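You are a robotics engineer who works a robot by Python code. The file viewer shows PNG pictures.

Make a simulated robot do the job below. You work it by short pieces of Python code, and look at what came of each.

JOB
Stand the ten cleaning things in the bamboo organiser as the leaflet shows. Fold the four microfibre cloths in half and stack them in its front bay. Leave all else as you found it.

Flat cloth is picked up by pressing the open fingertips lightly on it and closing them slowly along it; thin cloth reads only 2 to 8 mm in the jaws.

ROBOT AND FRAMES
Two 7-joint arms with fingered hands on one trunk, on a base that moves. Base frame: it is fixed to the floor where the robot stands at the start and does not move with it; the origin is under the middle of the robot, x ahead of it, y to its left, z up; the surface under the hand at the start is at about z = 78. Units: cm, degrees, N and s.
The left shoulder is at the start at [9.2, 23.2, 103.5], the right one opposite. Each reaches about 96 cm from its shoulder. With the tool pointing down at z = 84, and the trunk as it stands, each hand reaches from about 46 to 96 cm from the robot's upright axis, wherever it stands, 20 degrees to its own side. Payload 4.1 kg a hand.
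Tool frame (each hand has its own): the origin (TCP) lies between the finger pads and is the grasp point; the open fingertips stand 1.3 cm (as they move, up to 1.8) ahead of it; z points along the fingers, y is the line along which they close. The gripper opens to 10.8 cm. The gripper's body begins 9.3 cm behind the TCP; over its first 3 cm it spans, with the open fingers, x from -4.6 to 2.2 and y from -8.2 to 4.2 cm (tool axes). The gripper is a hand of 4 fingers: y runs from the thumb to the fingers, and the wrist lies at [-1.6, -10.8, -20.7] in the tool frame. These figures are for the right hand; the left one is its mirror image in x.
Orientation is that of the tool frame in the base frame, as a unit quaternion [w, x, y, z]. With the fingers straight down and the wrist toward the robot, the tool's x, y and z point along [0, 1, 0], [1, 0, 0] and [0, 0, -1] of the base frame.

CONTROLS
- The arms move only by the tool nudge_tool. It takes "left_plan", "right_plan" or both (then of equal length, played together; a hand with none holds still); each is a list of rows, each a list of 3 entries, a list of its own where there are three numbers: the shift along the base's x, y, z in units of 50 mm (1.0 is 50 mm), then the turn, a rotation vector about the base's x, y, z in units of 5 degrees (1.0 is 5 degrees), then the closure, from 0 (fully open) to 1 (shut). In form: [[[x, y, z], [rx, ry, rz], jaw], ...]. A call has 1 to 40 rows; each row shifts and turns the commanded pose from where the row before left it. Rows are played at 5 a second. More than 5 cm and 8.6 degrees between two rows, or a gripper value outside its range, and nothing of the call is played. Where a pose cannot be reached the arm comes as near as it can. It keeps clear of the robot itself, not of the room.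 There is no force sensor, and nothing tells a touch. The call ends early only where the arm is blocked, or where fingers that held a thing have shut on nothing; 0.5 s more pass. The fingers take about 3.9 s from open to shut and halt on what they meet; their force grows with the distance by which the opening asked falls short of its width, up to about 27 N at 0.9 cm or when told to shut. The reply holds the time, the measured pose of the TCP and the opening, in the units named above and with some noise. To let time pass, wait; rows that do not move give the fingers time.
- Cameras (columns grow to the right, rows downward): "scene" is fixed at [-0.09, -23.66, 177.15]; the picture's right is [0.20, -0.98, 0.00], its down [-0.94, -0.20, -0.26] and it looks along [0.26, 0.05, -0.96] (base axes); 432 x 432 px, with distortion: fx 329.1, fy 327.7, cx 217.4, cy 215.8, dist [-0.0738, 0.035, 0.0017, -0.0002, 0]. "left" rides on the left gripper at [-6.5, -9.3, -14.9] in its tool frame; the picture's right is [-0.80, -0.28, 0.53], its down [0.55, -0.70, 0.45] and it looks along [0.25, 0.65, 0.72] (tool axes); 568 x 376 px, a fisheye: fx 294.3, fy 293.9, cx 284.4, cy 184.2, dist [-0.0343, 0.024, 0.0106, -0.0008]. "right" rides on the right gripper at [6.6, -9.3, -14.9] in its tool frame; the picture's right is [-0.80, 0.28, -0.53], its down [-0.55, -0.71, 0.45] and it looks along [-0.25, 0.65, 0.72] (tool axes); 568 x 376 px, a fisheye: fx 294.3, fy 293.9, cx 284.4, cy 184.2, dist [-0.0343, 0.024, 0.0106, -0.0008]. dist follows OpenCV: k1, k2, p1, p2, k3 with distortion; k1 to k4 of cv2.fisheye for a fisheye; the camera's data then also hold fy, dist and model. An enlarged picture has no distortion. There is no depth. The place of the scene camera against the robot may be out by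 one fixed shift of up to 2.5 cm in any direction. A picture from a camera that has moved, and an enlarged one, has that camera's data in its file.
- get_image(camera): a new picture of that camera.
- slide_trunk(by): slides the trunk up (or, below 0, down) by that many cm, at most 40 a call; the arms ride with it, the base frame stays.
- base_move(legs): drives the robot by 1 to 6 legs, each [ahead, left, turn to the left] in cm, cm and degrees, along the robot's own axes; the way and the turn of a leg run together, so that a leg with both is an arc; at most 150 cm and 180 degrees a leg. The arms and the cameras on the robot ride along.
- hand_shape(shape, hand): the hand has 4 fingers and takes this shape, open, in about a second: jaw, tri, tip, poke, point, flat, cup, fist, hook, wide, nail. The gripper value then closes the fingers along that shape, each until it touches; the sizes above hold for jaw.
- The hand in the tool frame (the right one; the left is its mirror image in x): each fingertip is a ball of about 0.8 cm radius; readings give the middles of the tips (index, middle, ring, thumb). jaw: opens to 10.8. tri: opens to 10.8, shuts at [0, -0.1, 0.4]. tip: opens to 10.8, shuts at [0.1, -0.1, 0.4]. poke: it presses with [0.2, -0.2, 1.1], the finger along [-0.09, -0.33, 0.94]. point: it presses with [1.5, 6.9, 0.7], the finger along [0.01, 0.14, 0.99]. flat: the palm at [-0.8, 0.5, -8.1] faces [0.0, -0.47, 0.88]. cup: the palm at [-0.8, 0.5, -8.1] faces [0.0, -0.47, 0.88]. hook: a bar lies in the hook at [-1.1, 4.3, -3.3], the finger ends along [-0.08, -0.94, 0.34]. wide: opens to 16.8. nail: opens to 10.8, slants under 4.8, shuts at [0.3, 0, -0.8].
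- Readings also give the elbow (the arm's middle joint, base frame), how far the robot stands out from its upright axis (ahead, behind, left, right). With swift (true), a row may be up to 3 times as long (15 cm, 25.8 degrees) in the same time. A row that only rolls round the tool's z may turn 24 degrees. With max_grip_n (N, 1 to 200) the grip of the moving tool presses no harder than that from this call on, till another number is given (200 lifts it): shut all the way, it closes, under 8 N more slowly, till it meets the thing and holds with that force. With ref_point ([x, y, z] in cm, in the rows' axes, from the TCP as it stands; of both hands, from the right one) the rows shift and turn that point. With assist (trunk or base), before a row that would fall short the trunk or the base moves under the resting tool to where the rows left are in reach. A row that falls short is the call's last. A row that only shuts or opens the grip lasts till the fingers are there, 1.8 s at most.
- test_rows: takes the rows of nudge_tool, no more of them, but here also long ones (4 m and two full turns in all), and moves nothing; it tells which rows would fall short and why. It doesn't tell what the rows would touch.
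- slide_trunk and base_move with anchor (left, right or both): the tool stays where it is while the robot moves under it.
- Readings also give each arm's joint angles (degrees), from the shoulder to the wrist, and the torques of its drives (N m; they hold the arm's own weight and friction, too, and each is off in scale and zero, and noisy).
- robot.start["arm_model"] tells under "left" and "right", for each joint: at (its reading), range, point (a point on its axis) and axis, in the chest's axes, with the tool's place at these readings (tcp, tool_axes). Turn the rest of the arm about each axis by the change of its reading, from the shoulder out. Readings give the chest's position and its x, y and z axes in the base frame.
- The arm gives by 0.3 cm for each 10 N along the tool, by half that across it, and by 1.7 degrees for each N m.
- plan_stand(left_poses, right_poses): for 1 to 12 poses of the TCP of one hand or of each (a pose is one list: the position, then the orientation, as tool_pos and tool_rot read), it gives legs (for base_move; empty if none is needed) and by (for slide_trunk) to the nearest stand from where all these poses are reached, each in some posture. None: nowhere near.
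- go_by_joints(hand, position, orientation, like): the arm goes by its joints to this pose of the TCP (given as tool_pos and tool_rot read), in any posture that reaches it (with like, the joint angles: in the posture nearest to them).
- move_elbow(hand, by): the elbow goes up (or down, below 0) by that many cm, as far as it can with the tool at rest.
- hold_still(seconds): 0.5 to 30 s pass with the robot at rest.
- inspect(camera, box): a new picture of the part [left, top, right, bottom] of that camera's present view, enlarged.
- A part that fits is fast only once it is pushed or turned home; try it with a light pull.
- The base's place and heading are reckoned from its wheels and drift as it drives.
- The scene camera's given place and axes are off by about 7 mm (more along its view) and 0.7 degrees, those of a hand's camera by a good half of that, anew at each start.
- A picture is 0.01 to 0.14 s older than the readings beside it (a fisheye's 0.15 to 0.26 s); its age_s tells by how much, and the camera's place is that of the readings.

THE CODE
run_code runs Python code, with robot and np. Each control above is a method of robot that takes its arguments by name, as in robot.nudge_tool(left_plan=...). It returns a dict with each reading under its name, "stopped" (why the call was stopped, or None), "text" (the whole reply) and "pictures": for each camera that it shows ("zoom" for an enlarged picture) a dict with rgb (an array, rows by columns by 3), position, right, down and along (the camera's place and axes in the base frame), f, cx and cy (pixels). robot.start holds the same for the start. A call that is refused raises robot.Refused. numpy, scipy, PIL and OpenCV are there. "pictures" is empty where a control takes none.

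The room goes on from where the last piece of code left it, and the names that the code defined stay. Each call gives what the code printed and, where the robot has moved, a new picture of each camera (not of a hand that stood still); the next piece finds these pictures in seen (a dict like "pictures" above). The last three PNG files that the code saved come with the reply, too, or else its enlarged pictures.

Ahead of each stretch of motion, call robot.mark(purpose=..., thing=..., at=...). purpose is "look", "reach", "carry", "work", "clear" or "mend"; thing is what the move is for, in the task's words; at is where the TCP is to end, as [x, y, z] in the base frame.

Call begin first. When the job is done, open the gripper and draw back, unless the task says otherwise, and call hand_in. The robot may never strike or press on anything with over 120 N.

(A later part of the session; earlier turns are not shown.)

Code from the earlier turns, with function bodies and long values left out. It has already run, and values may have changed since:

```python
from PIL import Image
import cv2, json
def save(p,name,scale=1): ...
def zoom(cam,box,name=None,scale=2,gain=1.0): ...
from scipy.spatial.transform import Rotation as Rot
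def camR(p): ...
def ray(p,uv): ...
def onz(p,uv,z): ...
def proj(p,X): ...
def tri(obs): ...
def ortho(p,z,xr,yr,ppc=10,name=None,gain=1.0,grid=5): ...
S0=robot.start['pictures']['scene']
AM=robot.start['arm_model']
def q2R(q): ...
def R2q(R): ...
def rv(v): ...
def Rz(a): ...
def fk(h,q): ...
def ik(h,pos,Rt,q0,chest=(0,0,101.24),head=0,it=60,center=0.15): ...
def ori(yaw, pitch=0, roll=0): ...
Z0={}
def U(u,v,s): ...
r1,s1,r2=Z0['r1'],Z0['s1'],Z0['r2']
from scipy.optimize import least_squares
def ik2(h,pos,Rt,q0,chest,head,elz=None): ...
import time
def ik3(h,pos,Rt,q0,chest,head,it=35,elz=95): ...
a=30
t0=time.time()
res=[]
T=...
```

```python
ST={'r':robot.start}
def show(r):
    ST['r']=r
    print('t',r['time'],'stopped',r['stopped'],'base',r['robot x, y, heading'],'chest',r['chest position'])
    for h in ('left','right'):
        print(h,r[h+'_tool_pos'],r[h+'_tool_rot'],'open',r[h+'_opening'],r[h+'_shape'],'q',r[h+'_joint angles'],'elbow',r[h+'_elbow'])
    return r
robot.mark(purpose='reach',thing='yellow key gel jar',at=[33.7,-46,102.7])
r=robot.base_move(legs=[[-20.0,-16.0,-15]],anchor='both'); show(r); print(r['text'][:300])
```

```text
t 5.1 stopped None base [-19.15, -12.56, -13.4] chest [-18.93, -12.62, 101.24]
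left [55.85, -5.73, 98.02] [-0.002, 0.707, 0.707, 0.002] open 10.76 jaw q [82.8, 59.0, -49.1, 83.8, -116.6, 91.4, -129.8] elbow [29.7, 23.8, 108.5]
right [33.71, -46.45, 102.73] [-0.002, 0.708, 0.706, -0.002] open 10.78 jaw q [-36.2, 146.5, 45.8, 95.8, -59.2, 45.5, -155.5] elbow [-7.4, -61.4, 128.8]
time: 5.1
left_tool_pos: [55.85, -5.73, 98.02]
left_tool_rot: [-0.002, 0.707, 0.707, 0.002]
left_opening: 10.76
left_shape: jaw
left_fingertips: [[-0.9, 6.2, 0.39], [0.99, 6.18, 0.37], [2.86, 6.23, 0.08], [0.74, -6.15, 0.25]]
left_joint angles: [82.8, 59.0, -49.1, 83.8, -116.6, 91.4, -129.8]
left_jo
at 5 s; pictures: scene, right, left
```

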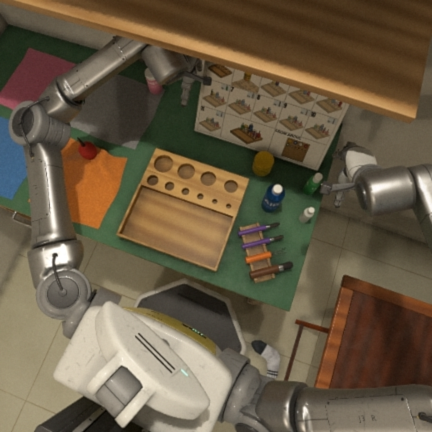

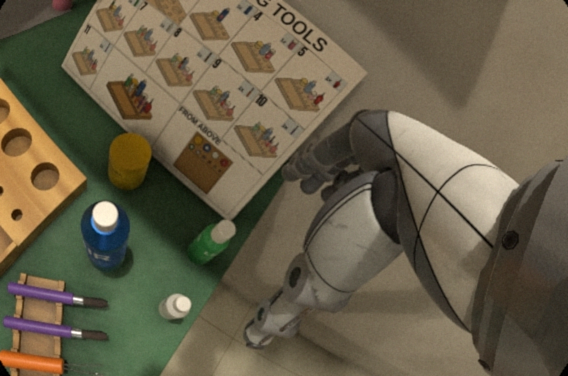

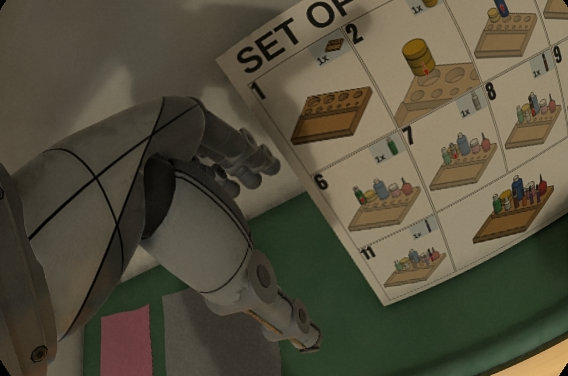

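```python
def chest(r=None):
    r=r or ST['r']; return np.array(r['chest position']),np.array(r['chest axes']).T
def fkw(h,q,r=None):
    c,Rc=chest(r); p,R,P,A=fk(h,q); return Rc@p+c,Rc@R,P@Rc.T+c,A@Rc.T
def pose(h,r=None):
    r=r or ST['r']; return np.array(r[h+'_tool_pos']),q2R(r[h+'_tool_rot'])
r=ST['r']; print(r['chest axes'], fkw('right',r['right_joint angles'])[0], fkw('left',r['left_joint angles'])[0])
c=r['chest position']; hd=r['robot x, y, heading'][2]
q1,e,m,P=ik3('right',[42,-30,98],ori(-15),[95,50,-88,90,-100,58,-125],c,hd,it=60); print(q1,e,m,P[3])
q0=np.array(r['right_joint angles'])
for s in np.linspace(0,1,11):
    p,R,P,A=fkw('right',q0+(q1-q0)*s); print('%.1f'%s,p,'z',R[:,2],'elbow',P[3].round(0),'wrist',P[5].round(0),(P[5]-6.4*A[5]).round(0))
S1=seen['scene']; ortho(S1,78,(0,85),(-60,80),7,'a.png',1.4)
p=zoom('scene',[0,130,140,270],'b.png',2,1.4)
p=zoom('scene',[130,250,330,432],'c.png',2,1.4)
```

```text
[[0.9731, -0.2302, -0.0038], [0.2302, 0.9732, 0.0006], [0.0035, -0.0015, 1.0]] [ 33.43 -46.16 102.99] [55.59 -5.44 98.17]
[ 116.18   47.75  -92.71   91.24  -93.96   70.39 -108.07] 1.4398957788605578e-14 44.613119694765984 [ 11.71 -55.18 123.85]
0.0 [ 33.43 -46.16 102.99] z [-0. -0. -1.] elbow [ -7. -61. 129.] wrist [ 23. -48. 124.] [ 25. -54. 125.]
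0.1 [ 30.53 -56.94 108.59] z [ 0.12  0.02 -0.99] elbow [-15. -64. 128.] wrist [ 17. -56. 128.] [ 18. -62. 130.]
0.2 [ 26.91 -65.15 110.49] z [ 0.23  0.1  -0.97] elbow [-21. -68. 125.] wrist [ 12. -64. 129.] [ 12. -70. 130.]
0.3 [ 24.96 -69.97 108.78] z [ 0.3   0.22 -0.93] elbow [-23. -71. 119.] wrist [  9. -70. 126.] [  8. -76. 127.]
0.4 [ 25.98 -70.78 105.01] z [ 0.33  0.36 -0.87] elbow [-22. -73. 114.] wrist [ 10. -73. 122.] [  9. -79. 122.]
0.5 [ 29.64 -67.41 101.11] z [ 0.3   0.49 -0.82] elbow [-18. -75. 109.] wrist [ 14. -72. 118.] [ 14. -79. 118.]
0.6 [ 34.39 -60.43  98.38] z [ 0.21  0.57 -0.8 ] elbow [-11. -75. 107.] wrist [ 20. -68. 115.] [ 21. -74. 115.]
0.7 [ 38.43 -51.23  97.06] z [ 0.09  0.57 -0.82] elbow [ -3. -73. 107.] wrist [ 26. -60. 115.] [ 28. -66. 115.]
0.8 [ 40.77 -41.85  96.64] z [-0.01  0.47 -0.88] elbow [  4. -69. 111.] wrist [ 30. -49. 116.] [ 33. -55. 117.]
0.9 [ 41.62 -34.29  96.72] z [-0.05  0.28 -0.96] elbow [ 10. -63. 117.] wrist [ 32. -39. 118.] [ 36. -43. 120.]
1.0 [ 42.01 -29.9   97.76] z [-0.  0. -1.] elbow [ 12. -55. 124.] wrist [ 31. -29. 118.] [ 35. -32. 122.]
at 5 s; pictures: a.png, b.png, c.png
```

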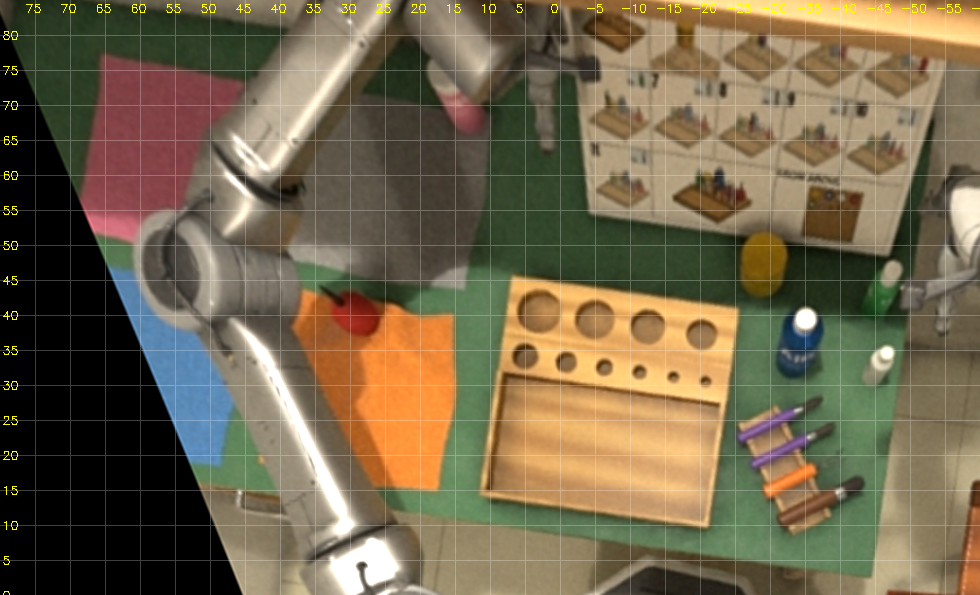

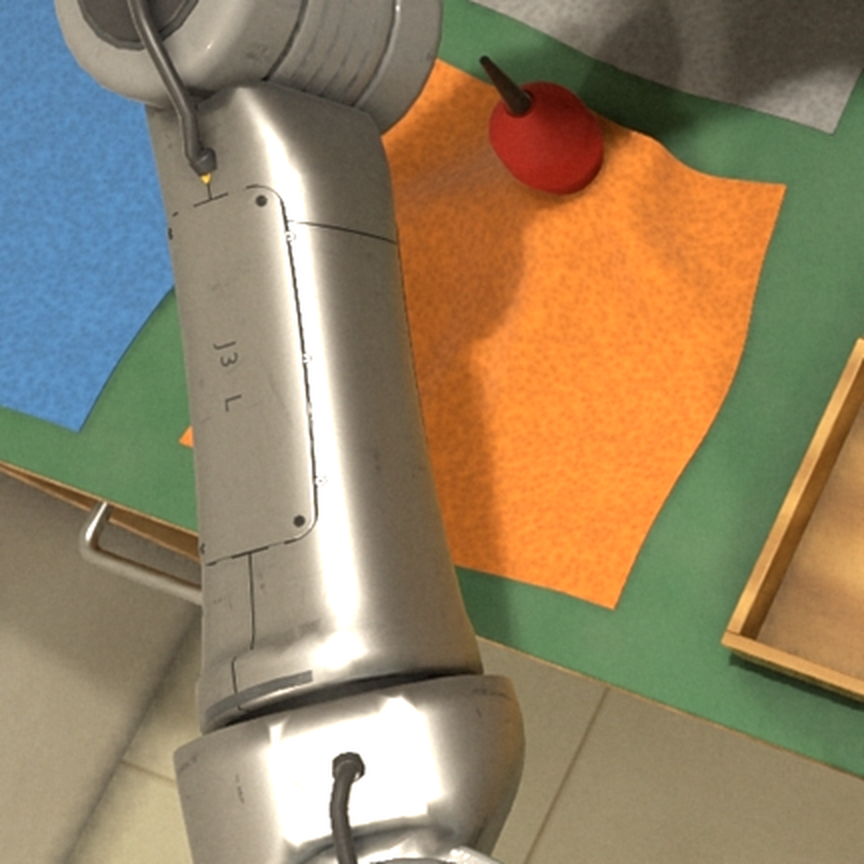

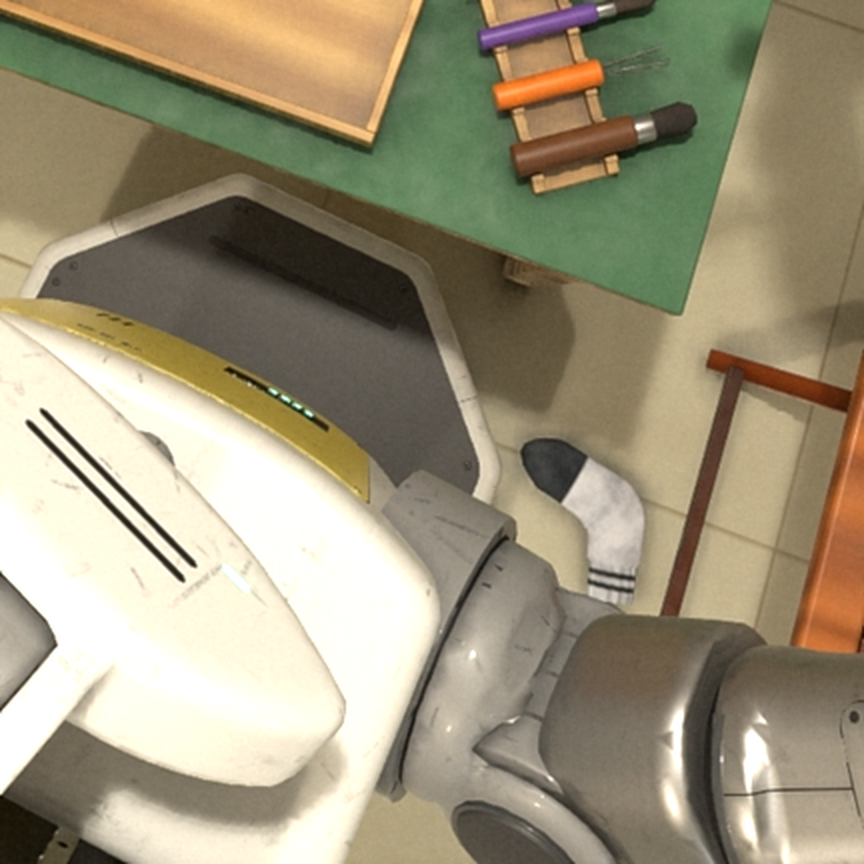

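```python
PICS=[]
def keep(tag,cams=('right','left'),r=None):
    # store full-size frames with the tool pose for calibration
    r=r or ST['r']
    for cam in cams:
        p=robot.get_image(camera=cam)['pictures'][cam]
        PICS.append(dict(tag=tag,cam=cam,p=p,pose=pose(cam,r) if cam!='scene' else None))
ZS=[]
def shot(cam,box,tag,name=None,scale=1.6,gain=1.3):
    p=zoom(cam,box,name,scale,gain); p['cam']=cam; p['tag']=tag
    if cam!='scene': p['pose']=pose(cam)
    ZS.append(p); return p
shot('right',[50,0,380,230],'A');shot('right',[70,120,250,330],'A');shot('right',[0,60,160,260],'A');shot('right',[0,230,160,376],'A')
shot('left',[220,0,568,320],'A');shot('left',[0,0,300,376],'A');shot('left',[300,200,568,376],'A')
q1,e,m,P=ik3('right',[39,-29,100],ori(-12),[100,55,-80,95,-98,70,-115],c,hd,it=12); print(q1,e,m,P[3])
robot.mark(purpose='reach',thing='yellow key gel jar',at=[39,-29,100])
r=robot.hand_shape(shape='tri',hand='right'); print(r['right_fingertips'])
try:
    r=robot.go_by_joints(hand='right',position=[39,-29,100],orientation=R2q(ori(-12)),like=[float(x) for x in q1]); show(r)
except robot.Refused as e: print('refused',e)
```

```text
[ 113.57   50.02  -84.1    95.96  -95.6    76.2  -108.8 ] 5.121439701681903e-14 38.79620243284113 [ 11.19 -56.81 122.94]
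[[1.04, 6.17, 0.36], [-0.93, 6.24, 0.41], [-2.79, -0.73, -5.43], [-0.69, -6.15, 0.21]]
t 11.8 stopped None base [-19.14, -12.56, -13.4] chest [-18.8, -12.52, 101.23]
left [55.92, -5.62, 97.97] [-0.001, 0.707, 0.707, 0.001] open 10.76 jaw q [82.9, 59.0, -49.1, 83.9, -116.6, 91.5, -129.7] elbow [29.7, 23.8, 108.5]
right [39.04, -29.01, 99.94] [0.0, 0.776, 0.631, 0.001] open 10.55 tri q [113.0, 50.3, -82.4, 96.7, -96.4, 77.6, -108.4] elbow [11.2, -57.2, 122.5]
at 12 s; pictures: scene, right, 034_zoom.png, 035_zoom.png, 036_zoom.png
```

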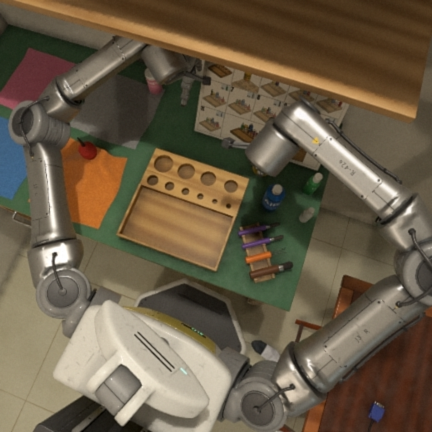

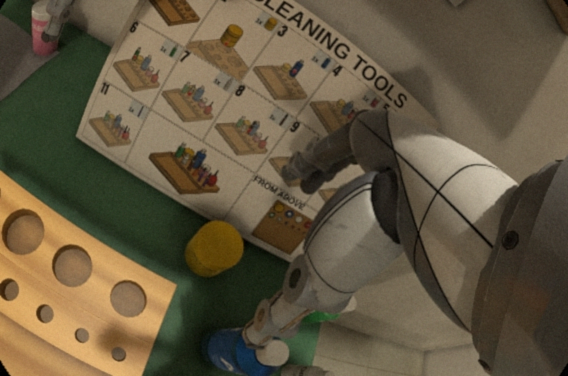

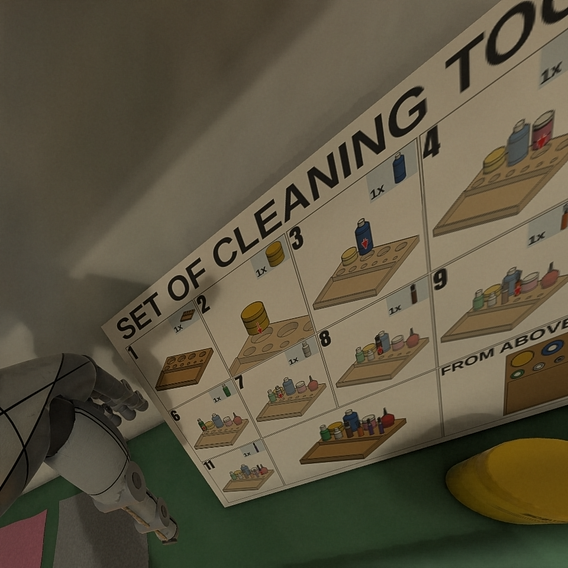

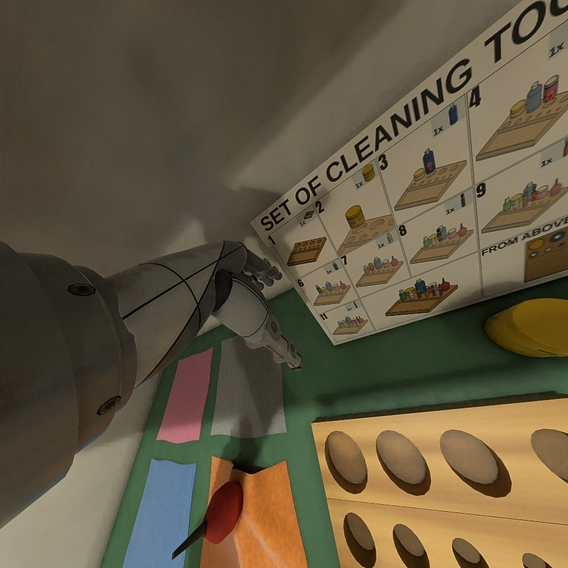

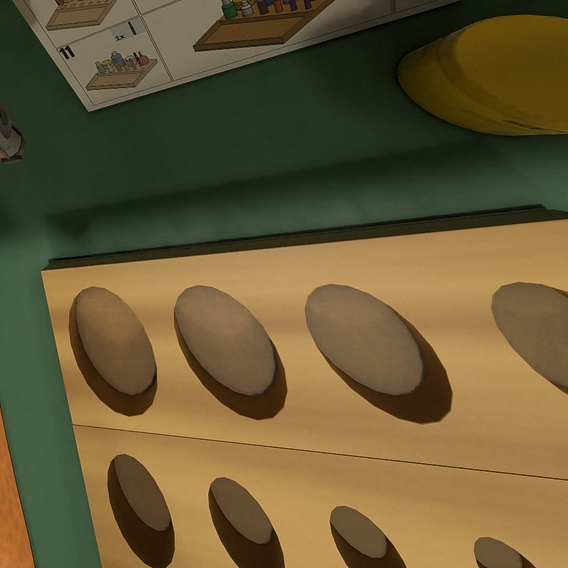

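```python
B1=shot('right',[0,170,190,376],'B','a.png',1.6,1.1)
B2=shot('right',[165,200,265,300],'B','b.png',1.6,1.6)
B3=shot('right',[70,0,400,260],'B','c.png',1.6,1.5)
SB=shot('scene',[115,135,260,280],'B')
for p in ZS: print(p['cam'],p['tag'],p['position'],np.round(p['along'],4).tolist(),np.round(p['right'],4).tolist(),p['f'],p['cx'],p['cy'])
```

```text
right A [ 24.47 -39.91 117.58] [0.646, -0.2533, -0.7202] [0.2817, -0.7977, 0.5332] 342.8 431.4 418.4
right A [ 24.47 -39.91 117.58] [0.646, -0.2533, -0.7202] [0.2817, -0.7977, 0.5332] 586.2 616.3 162.4
right A [ 24.47 -39.91 117.58] [0.646, -0.2533, -0.7202] [0.2817, -0.7977, 0.5332] 496.6 793.2 357.5
right A [ 24.47 -39.91 117.58] [0.646, -0.2533, -0.7202] [0.2817, -0.7977, 0.5332] 287.4 616.2 -48.6
left A [ 46.57 -12.36 113.  ] [0.6512, 0.2506, -0.7164] [-0.2833, -0.7955, -0.5357] 194.5 150.7 416.9
left A [ 46.57 -12.36 113.  ] [0.6512, 0.2506, -0.7164] [-0.2833, -0.7955, -0.5357] 132.4 283.8 283.8
left A [ 46.57 -12.36 113.  ] [0.6512, 0.2506, -0.7164] [-0.2833, -0.7955, -0.5357] 271.6 -14.6 -14.6
right B [ 31.23 -20.75 114.75] [0.5865, -0.3779, -0.7164] [0.1108, -0.8387, 0.5331] 256.2 549.2 18.4
right B [ 31.23 -20.75 114.75] [0.5865, -0.3779, -0.7164] [0.1108, -0.8387, 0.5331] 1441.4 663.1 -77.2
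right B [ 31.23 -20.75 114.75] [0.5865, -0.3779, -0.7164] [0.1108, -0.8387, 0.5331] 358.6 391.4 393.0
scene B [ -0.09 -23.66 177.15] [0.2594, 0.054, -0.9643] [0.2038, -0.979, 0.0] 966.4 305.0 241.2
at 12 s; pictures: a.png, b.png, c.png
```

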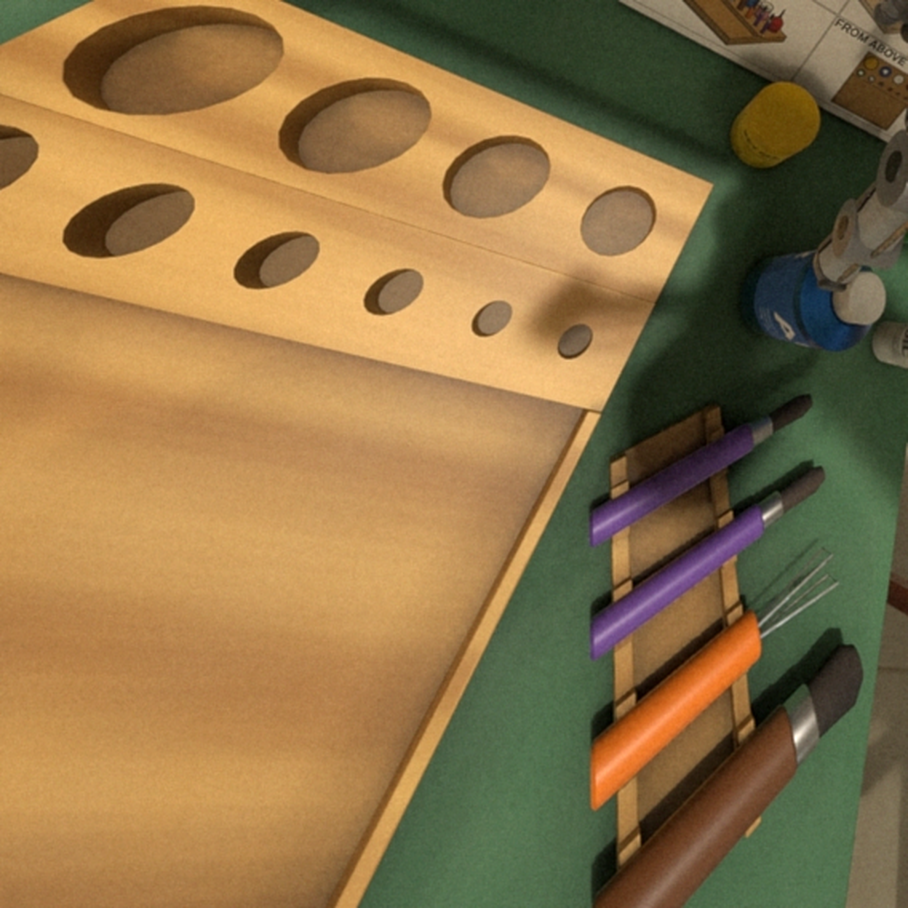

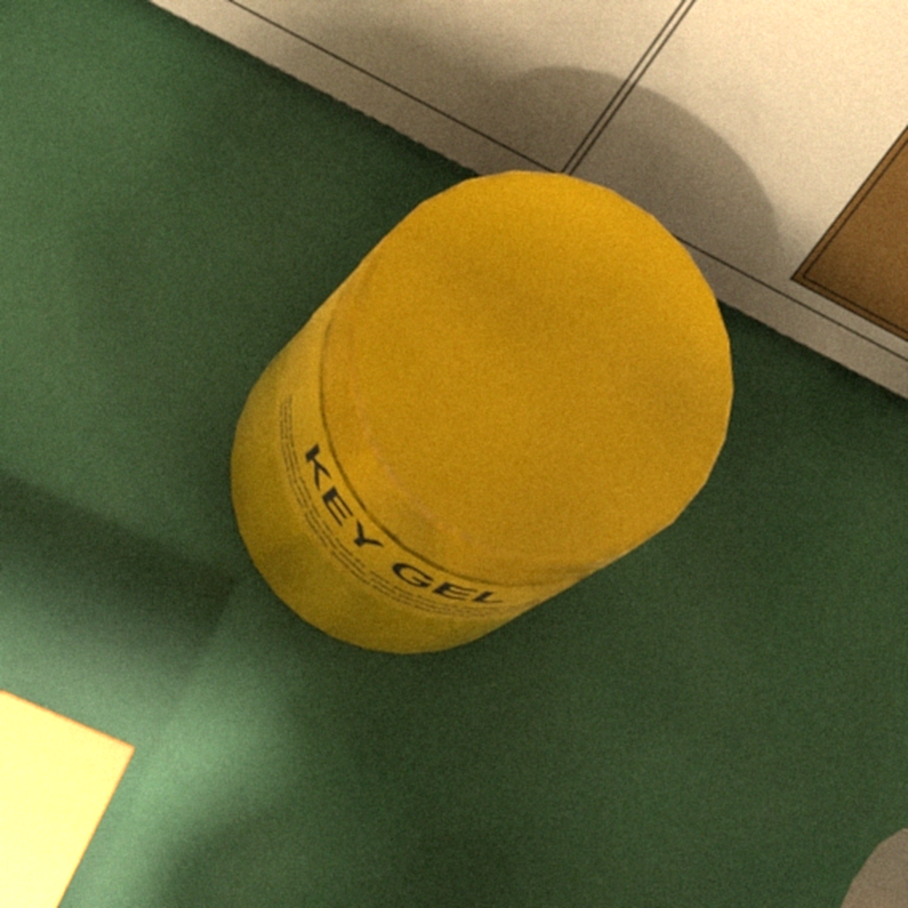

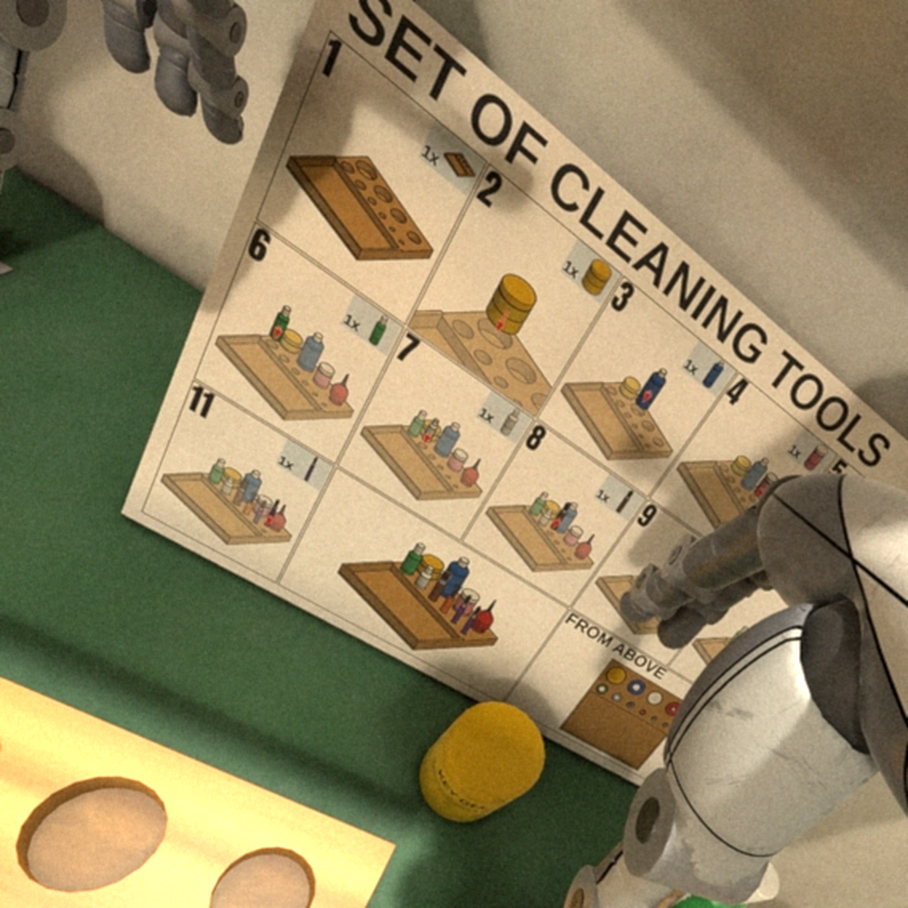

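```python
from scipy.ndimage import map_coordinates, gaussian_filter
CAL={'right':np.zeros(6),'left':np.zeros(6),'scene':np.array([-2.3,0,0,0,0,0.])}
def cor(p,cal=None):
    cal=cal or CAL; d=cal[p['cam']]; R=camR(p); q=dict(p)
    if p['cam']=='scene': q['position']=np.array(p['position'])+d[:3]
    else: q['position']=np.array(p['position'])+d[:3]@R
    u,_,vt=np.linalg.svd(R); R=u@vt
    R2=rv(d[3:]).T@R; q['right'],q['down'],q['along']=R2; return q
def rays(p,uv):
    uv=np.atleast_2d(uv)
    if p.get('model'): return np.atleast_2d(ray(p,uv))
    d=np.c_[(uv[:,0]-p['cx'])/p['f'],(uv[:,1]-p['cy'])/p['f'],np.ones(len(uv))]@camR(p)
    return d/np.linalg.norm(d,axis=1)[:,None]
def onzz(p,uv,z):
    d=rays(p,uv); o=p['position']; return o+d*((z-o[2])/d[:,2])[:,None]
def smooth(p):
    if 'sm' not in p: p['sm']=gaussian_filter(p['rgb'].astype(float),(0.8,0.8,0))
    return p['sm']
def edges(p,uv,n,w,sign=0,thr=0.03,logi=True):
    im=smooth(p); H,W=im.shape[:2]; s=np.arange(-w-1,w+1.01,0.5)
    ok=(uv[:,0]>w+2)&(uv[:,0]<W-w-3)&(uv[:,1]>w+2)&(uv[:,1]<H-w-3)
    P=uv[:,None,:]+s[None,:,None]*n[:,None,:]
    V=np.stack([map_coordinates(im[...,c],[P[...,1],P[...,0]],order=1,mode='nearest') for c in range(3)],-1)
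    G=V[:,2:]-V[:,:-2]
    g=np.linalg.norm(G,axis=-1) if sign==0 else sign*G.sum(-1)/1.7
    ss=s[1:-1]; k=np.argmax(g[:,1:-1],1)+1; i=np.arange(len(uv))
    a,b,c=g[i,k-1],g[i,k],g[i,k+1]; off=np.clip(0.5*(a-c)/np.minimum(a-2*b+c,-1e-6),-1,1)*0.5
    ok&=(b>thr*(np.linalg.norm(V,axis=-1).mean(1)+10))&(b>=a)&(b>=c)
    return uv+(ss[k]+off)[:,None]*n, ok
def circ(c,r,z,n=48):
    a=np.arange(n)*2*np.pi/n; return np.c_[c[0]+r*np.cos(a),c[1]+r*np.sin(a),np.full(n,z)]
def rim_pts(p,c,r,z,wcm):
    q=cor(p); X=circ(c,r,z)
    if ((X-q['position'])@q['along']).min()<3: return np.zeros((0,2))
    uv=proj(q,X); t=np.roll(uv,-1,0)-np.roll(uv,1,0); n=np.c_[t[:,1],-t[:,0]]; n/=np.linalg.norm(n,axis=1)[:,None]
    n*=np.sign(((uv-uv.mean(0))*n).sum(1))[:,None]
    sc=np.median(np.linalg.norm(proj(q,circ(c,r+0.1,z))-uv,axis=1))/0.1
    e,ok=edges(p,uv,n,max(2,int(wcm*sc)),+1,0.04); return e[ok]
def overlay(p,pts=(),curves=(),name='a.png',scale=1.6,gain=1.2):
    im=np.clip(p['rgb']*float(gain),0,255).astype(np.uint8); im=cv2.resize(im,None,fx=scale,fy=scale,interpolation=cv2.INTER_CUBIC)
    for C in curves:
        cv2.polylines(im,[np.round(np.clip(((C+0.5)*scale-0.5),-5000,5000)*8).astype(np.int32)],True,(0,255,255),1,cv2.LINE_AA,3)
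    for P in pts:
        for u in np.atleast_2d(P): cv2.circle(im,tuple(np.round(np.clip((u+0.5)*scale-0.5,-5000,5000)).astype(int)),1,(255,0,255),-1)
    if name: Image.fromarray(im).save(name)
    return im
# first guess from the right camera at B
ZT=80.5
g={'b1':(173,58,3.15),'b2':(354,126,2.85),'b3':(497,177,2.5),'b4':(618,220,2.2),'f1':(-35,165,1.9),'f2':(128,220,1.6),'f3':(277,260,1.25),'f4':(394,292,1.05),'f5':(492,318,0.85),'f6':(574,341,0.85)}
HOLE={k:np.r_[onz(B1,U(v[0],v[1],1.6),ZT)[:2],v[2]] for k,v in g.items()}
print(HOLE)
for p,nm in ((ZS[6],'a.png'),(ZS[2],'b.png'),(SB,'c.png')):
    overlay(p,[],[proj(cor(p),circ(h,h[2],ZT)) for h in HOLE.values() if ((circ(h,h[2],ZT)-p['position'])@p['along']).min()>2],nm,1.4)
```

```text
{'b1': array([38.23,  0.63,  3.15]), 'b2': array([37.06, -7.  ,  2.85]), 'b3': array([ 36.09, -14.2 ,   2.5 ]), 'b4': array([ 35.12, -21.45,   2.2 ]), 'f1': array([32.48,  1.98,  1.9 ]), 'f2': array([31.43, -3.16,  1.6 ]), 'f3': array([30.7 , -8.36,  1.25]), 'f4': array([ 30.02, -13.13,   1.05]), 'f5': array([ 29.39, -17.67,   0.85]), 'f6': array([ 28.75, -21.96,   0.85])}
at 12 s; pictures: a.png, b.png, c.png
```

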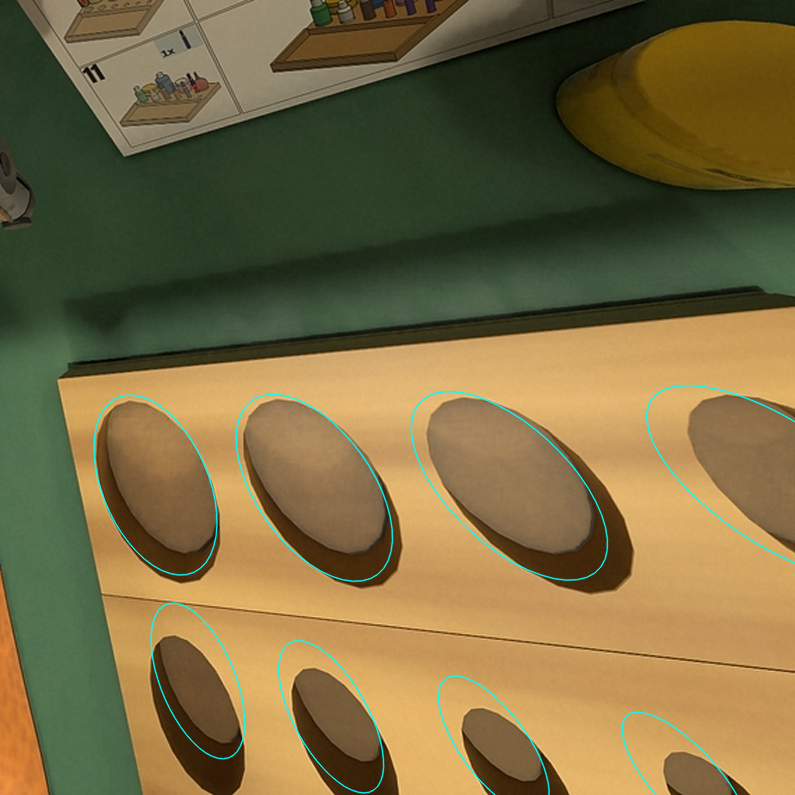

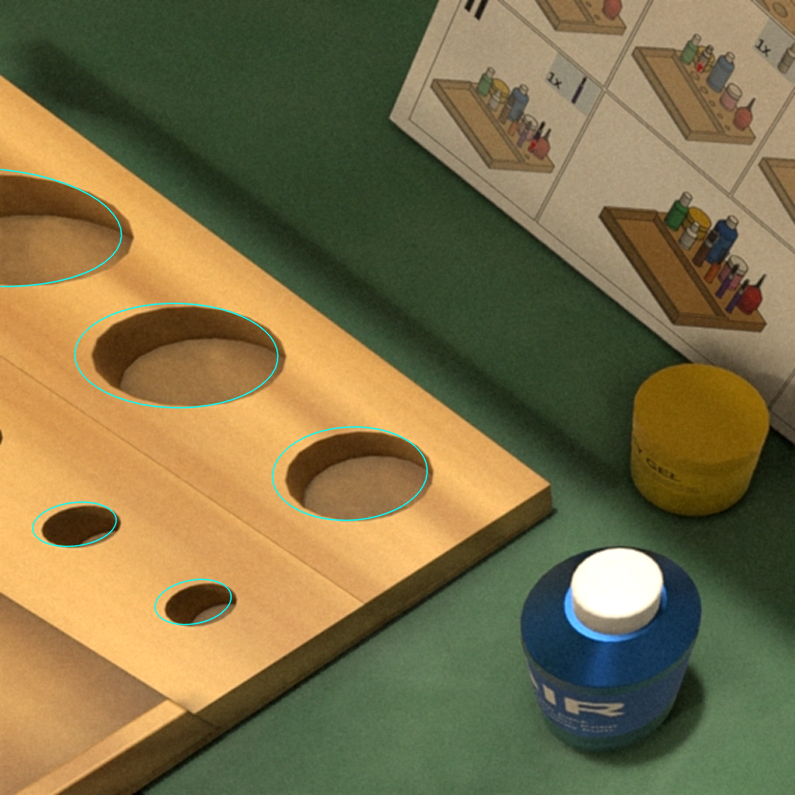

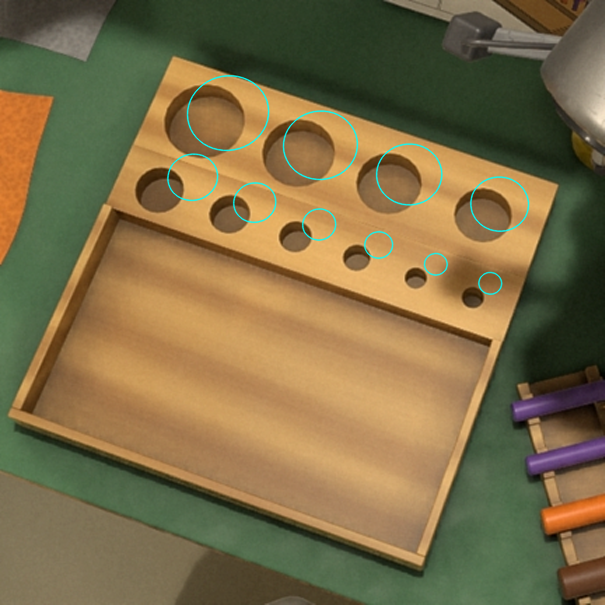

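```python
def find_rim(p,h,z,search=1.2,dr=0.3):
    q=cor(p); ppc=20; Rr=h[2]+search+dr+0.4; n=int(Rr*ppc)
    xs=h[0]+np.arange(-n,n+1)/ppc; ys=h[1]+np.arange(-n,n+1)/ppc
    X,Y=np.meshgrid(xs,ys,indexing='ij'); P=np.stack([X,Y,np.full_like(X,z)],-1)
    if ((P-q['position'])@q['along']).min()<2: return None
    uv=proj(q,P).astype(np.float32); im=np.log(smooth(p)[...,0]+10).astype(np.float32); H,W=im.shape
    val=((uv[...,0]>2)&(uv[...,0]<W-3)&(uv[...,1]>2)&(uv[...,1]<H-3))
    if val[n-int(h[2]*ppc):n+int(h[2]*ppc),n-int(h[2]*ppc):n+int(h[2]*ppc)].mean()<0.7: return None
    o=gaussian_filter(cv2.remap(im,uv[...,0],uv[...,1],cv2.INTER_LINEAR,borderMode=cv2.BORDER_REPLICATE),1.0)
    gx,gy=np.gradient(o); gx*=val; gy*=val; m=np.hypot(gx,gy); sc=np.minimum(m,0.04)/(m+1e-9); gx*=sc; gy*=sc
    a=np.arange(48)*2*np.pi/48; best=(-1,)
    s=int(search*ppc); I,Jj=np.meshgrid(np.arange(-s,s+1),np.arange(-s,s+1),indexing='ij')
    for r in np.arange(h[2]-dr,h[2]+dr+.01,0.05):
        di=np.round(r*ppc*np.cos(a)).astype(int); dj=np.round(r*ppc*np.sin(a)).astype(int)
        S=(gx[n+I[...,None]+di,n+Jj[...,None]+dj]*np.cos(a)+gy[n+I[...,None]+di,n+Jj[...,None]+dj]*np.sin(a)).mean(-1)
        k=np.unravel_index(S.argmax(),S.shape)
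        if S[k]>best[0]: best=(S[k],h[0]+I[k]/ppc,h[1]+Jj[k]/ppc,r)
    if best[0]<0.02: return None
    c=np.array(best[1:]); e=rim_pts(p,c,c[2],z,0.15)
    if len(e)<25: return None
    W3=onzz(q,e,z); f=lambda x:np.hypot(W3[:,0]-x[0],W3[:,1]-x[1])-x[2]
    x=least_squares(f,c,loss='cauchy',f_scale=0.04).x; e=e[np.abs(f(x))<0.1]
    return e,x,best[0]
CAL['scene']=np.array([-1.3,-1.0,0,0,0,0.])
HOLE['f1'][:2]=[31.9,1.9]
RIM=[]
def add_rims(p,keys=None,search=1.2,verbose=True):
    out=[]
    for k in (keys or HOLE):
        r=find_rim(p,HOLE[k],ZT,search)
        if r is not None:
            RIM.append((p,k,r[0])); out.append((k,r[1]))
    if verbose: print(p['cam'],p['tag'],[(k,x.round(2).tolist()) for k,x in out])
    return out
for p in (ZS[2],ZS[3],ZS[6],B1,B3,SB): add_rims(p)
# SIFT tracks on the leaflet
sift=cv2.SIFT_create()
LEAF=dict(o=np.array([52.3,-5.8,78.]),u=np.array([-0.125,-0.992,0]),v=np.array([0.5*0.992,-0.5*0.125,0.866]))
def leaf_feats(p):
    if 'lf' in p: return p['lf']
    q=cor(p); ppc=16; A,Bv=np.meshgrid(np.arange(-2,44,1/ppc),np.arange(32,-2,-1/ppc))
    P=LEAF['o']+A[...,None]*LEAF['u']+Bv[...,None]*LEAF['v']; uv=proj(q,P).astype(np.float32)
    uv[((P-q['position'])@q['along'])<1]=-100
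    im=cv2.remap(cv2.cvtColor(p['rgb'],cv2.COLOR_RGB2GRAY),uv[...,0],uv[...,1],cv2.INTER_CUBIC)
    im=cv2.createCLAHE(2.0,(4,4)).apply(im)
    kp,de=sift.detectAndCompute(im,None); xy=np.array([k.pt for k in kp],np.float32).reshape(-1,2)
    u=np.c_[map_coordinates(uv[...,0],[xy[:,1],xy[:,0]],order=1),map_coordinates(uv[...,1],[xy[:,1],xy[:,0]],order=1)]
    p['lf']=(xy,de,u,im); return p['lf']
MATCH=[]
def match_leaf(a,b):
    xa,da,ua,_=leaf_feats(a); xb,db,ub,_=leaf_feats(b)
    if len(xa)<10 or len(xb)<10: return 0
    ms=[m for m,n in cv2.BFMatcher().knnMatch(da,db,k=2) if m.distance<0.75*n.distance and np.linalg.norm(xa[m.queryIdx]-xb[m.trainIdx])<90]
    if len(ms)<12: return 0
    ia=[m.queryIdx for m in ms]; ib=[m.trainIdx for m in ms]
    H,inl=cv2.findHomography(xa[ia],xb[ib],cv2.RANSAC,1.5); inl=inl.ravel()>0
    if inl.sum()>=12: MATCH.append((a,b,ua[ia][inl],ub[ib][inl]))
    return int(inl.sum())
SL=shot('scene',[190,50,360,220],'B')
print(match_leaf(ZS[0],B3),match_leaf(ZS[4],B3),match_leaf(ZS[0],ZS[4]),match_leaf(SL,B3),match_leaf(SL,ZS[4]))
Image.fromarray(np.vstack([np.hstack([leaf_feats(ZS[0])[3],leaf_feats(B3)[3]]),np.hstack([leaf_feats(ZS[4])[3],leaf_feats(SL)[3]])])).save('a.png')
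```

```text
right A [('b3', [36.26, -14.45, 2.4]), ('b4', [35.18, -21.75, 2.11]), ('f5', [29.41, -17.85, 0.8]), ('f6', [28.76, -22.2, 0.8])]
right A []
left A [('b1', [37.98, 0.61, 3.13]), ('b2', [36.86, -7.21, 2.83]), ('b3', [35.79, -14.62, 2.52]), ('f1', [31.66, 2.57, 1.87]), ('f2', [30.82, -3.19, 1.56]), ('f3', [30.06, -8.54, 1.25])]
right B [('b1', [38.38, 0.39, 3.0]), ('b2', [37.28, -7.13, 2.71]), ('b3', [36.24, -14.25, 2.42]), ('b4', [35.17, -21.55, 2.12]), ('f2', [31.49, -3.23, 1.5]), ('f3', [30.74, -8.38, 1.2]), ('f4', [30.05, -13.13, 1.0]), ('f5', [29.39, -17.69, 0.81]), ('f6', [28.75, -22.04, 0.81])]
right B [('b3', [36.24, -14.26, 2.42])]
scene B [('b1', [38.18, 1.24, 3.08]), ('b2', [37.07, -6.51, 2.78]), ('b3', [36.03, -13.85, 2.47]), ('b4', [34.96, -21.39, 2.16]), ('f1', [31.93, 3.19, 1.84]), ('f2', [31.12, -2.53, 1.53]), ('f3', [30.37, -7.83, 1.22]), ('f4', [29.67, -12.73, 1.02]), ('f5', [29.0, -17.42, 0.81]), ('f6', [28.38, -21.9, 0.81])]
551 438 423 241 170
at 12 s; pictures: a.png
```

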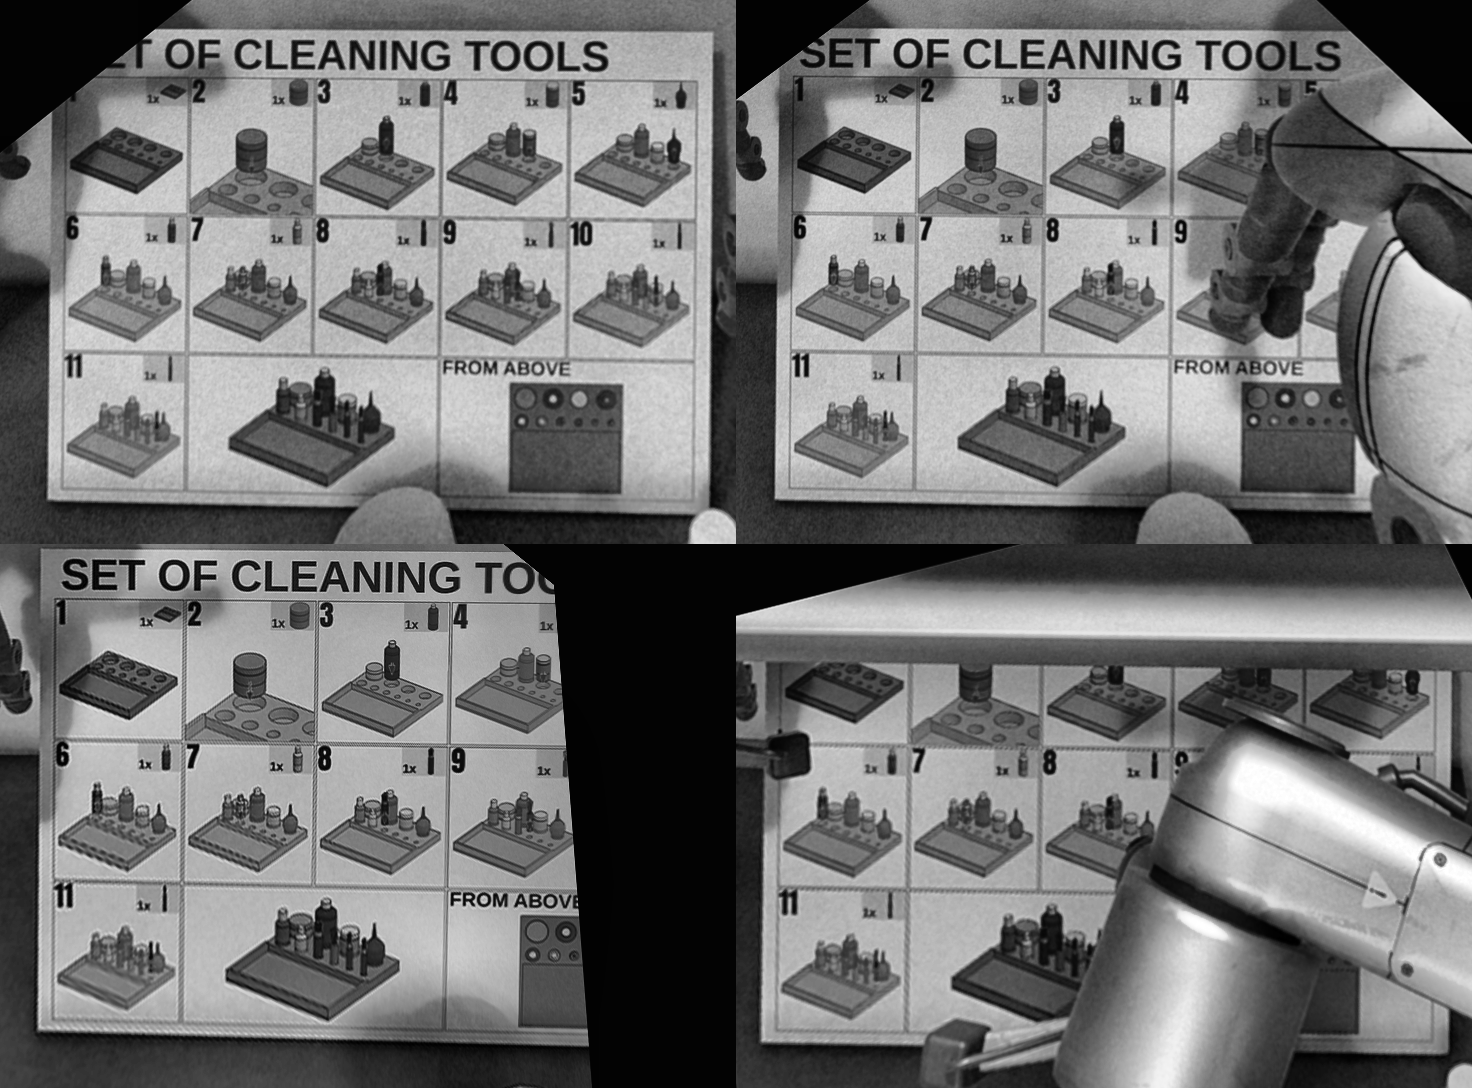

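```python
PE={}
def cor(p,cal=None,pe=None):
    cal=cal or CAL; pe=PE if pe is None else pe
    d=cal[p['cam']]
    if 'R0' not in p:
        u,_,vt=np.linalg.svd(camR(p)); p['R0']=u@vt
    R=p['R0']; q={k:p[k] for k in ('f','cx','cy','fy','dist','model','rgb') if k in p}
    pos=np.array(p['position'],float)+(d[:3] if p['cam']=='scene' else d[:3]@R)
    R2=rv(d[3:]).T@R
    e=pe.get((p['cam'],p.get('tag')))
    if e is not None: pos=pos+e[:3]; R2=R2@rv(e[3:]).T
    q['position']=pos; q['right'],q['down'],q['along']=R2; return q
LP=np.array([0.,0,0])
def leaf_plane(lp):
    n=np.cross(LEAF['u'],LEAF['v']); n=n/np.linalg.norm(n); n2=n+lp[1]*0.01*LEAF['u']+lp[2]*0.01*LEAF['v']; n2/=np.linalg.norm(n2)
    return LEAF['o']+20*LEAF['u']+15*LEAF['v']+lp[0]*n,n2
EXTRA=[]
def bundle(verbose=True):
    global ZT,LP
    keys=list(HOLE); tags=sorted({(p['cam'],p['tag']) for p,_,_ in RIM if p['cam']!='scene'}|{(p['cam'],p['tag']) for m in MATCH for p in m[:2] if p['cam']!='scene'})
    x0=np.r_[CAL['right'],CAL['left'],CAL['scene'],ZT,LP,np.concatenate([HOLE[k] for k in keys]),np.concatenate([PE.get(t,np.zeros(6)) for t in tags])]
    def un(x):
        return {'right':x[:6],'left':x[6:12],'scene':x[12:18]},x[18],x[19:22],{k:x[22+3*i:25+3*i] for i,k in enumerate(keys)},{t:x[22+3*len(keys)+6*i:28+3*len(keys)+6*i] for i,t in enumerate(tags)}
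    def f(x,parts=False):
        cal,zt,lp,H,pe=un(x); C={}; out=[]
        def cc(p):
            if id(p) not in C: C[id(p)]=cor(p,cal,pe)
            return C[id(p)]
        for p,k,e in RIM:
            W=onzz(cc(p),e[::2],zt); out.append((np.hypot(W[:,0]-H[k][0],W[:,1]-H[k][1])-H[k][2])/(0.05 if p['cam']!='scene' else 0.07))
        o,n=leaf_plane(lp); o2=[]
        for a,b,ua,ub in MATCH:
            st=max(1,len(ua)//40); W=[]
            for p,u in ((a,ua[::st]),(b,ub[::st])):
                q=cc(p); d=rays(q,u); W.append(q['position']+d*(((o-q['position'])@n)/(d@n))[:,None])
            D=W[0]-W[1]; o2.append(np.r_[D@LEAF['u'],D@LEAF['v']]/0.06)
        pr=[cal['right']/np.r_[[0.25]*3,[0.25]*3],cal['left']/np.r_[[0.25]*3,[0.25]*3],cal['scene']/np.r_[[2]*3,[0.6]*3]]+[pe[t]/np.r_[[0.05]*3,[0.06]*3] for t in tags]
        o3=[g(cal,pe,zt,H) for g in EXTRA]
        if parts: return out,o2,o3
        rob=lambda r:np.sign(r)*np.sqrt(2*(np.sqrt(1+r*r)-1))
        return np.concatenate([rob(np.concatenate(out+o2))]+pr+o3)
    r=least_squares(f,x0,max_nfev=15); cal,ZT,LP,H,pe=un(r.x); CAL.update(cal); HOLE.update(H); PE.update(pe)
    sd=np.sqrt(np.diag(np.linalg.inv(r.jac.T@r.jac)))
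    if verbose:
        a,b,c3=f(r.x,True); print('rms rim cm %.3f leaf %.3f'%(np.concatenate(a).std()*0.05,np.concatenate(b).std()*0.06),[np.round(v,1) for v in c3])
        for i,k in enumerate(('right','left','scene')): print(k,CAL[k],'sd',sd[6*i:6*i+6])
        print('ZT',ZT,sd[18],'LP',LP); print({k:v.round(2).tolist() for k,v in HOLE.items()}); print({k:v.round(2).tolist() for k,v in PE.items()})
bundle()
```

```text
rms rim cm 0.011 leaf 0.028 []
right [ 0.44 -0.19 -0.46  0.33  0.06 -0.01] sd [0.18 0.19 0.18 0.13 0.11 0.12]
left [ 0.15  0.19  0.63 -0.14  0.1   0.05] sd [0.18 0.18 0.18 0.13 0.12 0.13]
scene [-0.95 -0.75 -2.29  0.51  0.39  0.1 ] sd [0.33 0.27 0.33 0.14 0.13 0.14]
ZT 81.14310760764876 0.22801141051199014 LP [-0.02 -1.79 -0.42]
{'b1': [38.46, 0.26, 3.01], 'b2': [37.37, -7.26, 2.71], 'b3': [36.34, -14.4, 2.42], 'b4': [35.29, -21.72, 2.12], 'f1': [32.37, 2.15, 1.8], 'f2': [31.56, -3.4, 1.5], 'f3': [30.83, -8.55, 1.2], 'f4': [30.14, -13.3, 1.0], 'f5': [29.48, -17.86, 0.8], 'f6': [28.86, -22.21, 0.8]}
{('left', 'A'): [0.01, 0.01, -0.02, 0.0, 0.01, -0.0], ('right', 'A'): [-0.0, 0.03, 0.02, 0.01, -0.01, 0.06], ('right', 'B'): [-0.0, -0.03, 0.01, -0.01, -0.01, -0.05]}
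at 12 s; pictures: none, as the robot has not moved
```

```python
HE={'right':(np.array([6.6,-9.3,-14.9]),np.array([[-0.80,0.28,-0.53],[-0.55,-0.71,0.45],[-0.25,0.65,0.72]])),'left':(np.array([-6.5,-9.3,-14.9]),np.array([[-0.80,-0.28,0.53],[0.55,-0.70,0.45],[0.25,0.65,0.72]]))}
def box_of(cam,X,pad=10,p=None):
    p=p or robot.get_image(camera=cam)['pictures'][cam]; p=dict(p); p['cam']=cam
    uv=proj(cor(p),np.array(X).reshape(-1,3)); lo=uv.min(0)-pad; hi=uv.max(0)+pad
    c=(lo+hi)/2; s=max((hi-lo).max()/2,20); H,W=p['rgb'].shape[:2]
    b=[c[0]-s,c[1]-s,c[0]+s,c[1]+s]
    b=[int(np.clip(b[0],0,W-30)),int(np.clip(b[1],0,H-30)),int(np.clip(b[2],30,W)),int(np.clip(b[3],30,H))]
    return b
def tipsw(h,r=None):
    r=r or ST['r']; p,R=pose(h,r); return np.array(r[h+'_fingertips'])@R.T+p
def ball(q,c,r):
    d=c-q['position']; d/=np.linalg.norm(d); a=np.cross(d,[0,0,1.]); a/=np.linalg.norm(a); b=np.cross(d,a); t=np.linspace(0,2*np.pi,40)
    return proj(q,c+r*(np.cos(t)[:,None]*a+np.sin(t)[:,None]*b))
ims=[]
for h in ('right','left'):
    T3=tipsw(h)
    for sel in ([0,1],[3]):
        p=zoom(h,box_of(h,T3[sel],28)); p['cam']=h; p['tag']='x'
        nom=dict(p); 
        ims.append(overlay(p,[ball(nom,t,0.8) for t in T3[sel]],[ball(cor(p),t,0.8) for t in T3[sel]],None,1.0,1.8))
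Image.fromarray(np.vstack([np.hstack(ims[:2]),np.hstack(ims[2:])])).save('a.png')
```

```text
at 12 s; pictures: a.png
```

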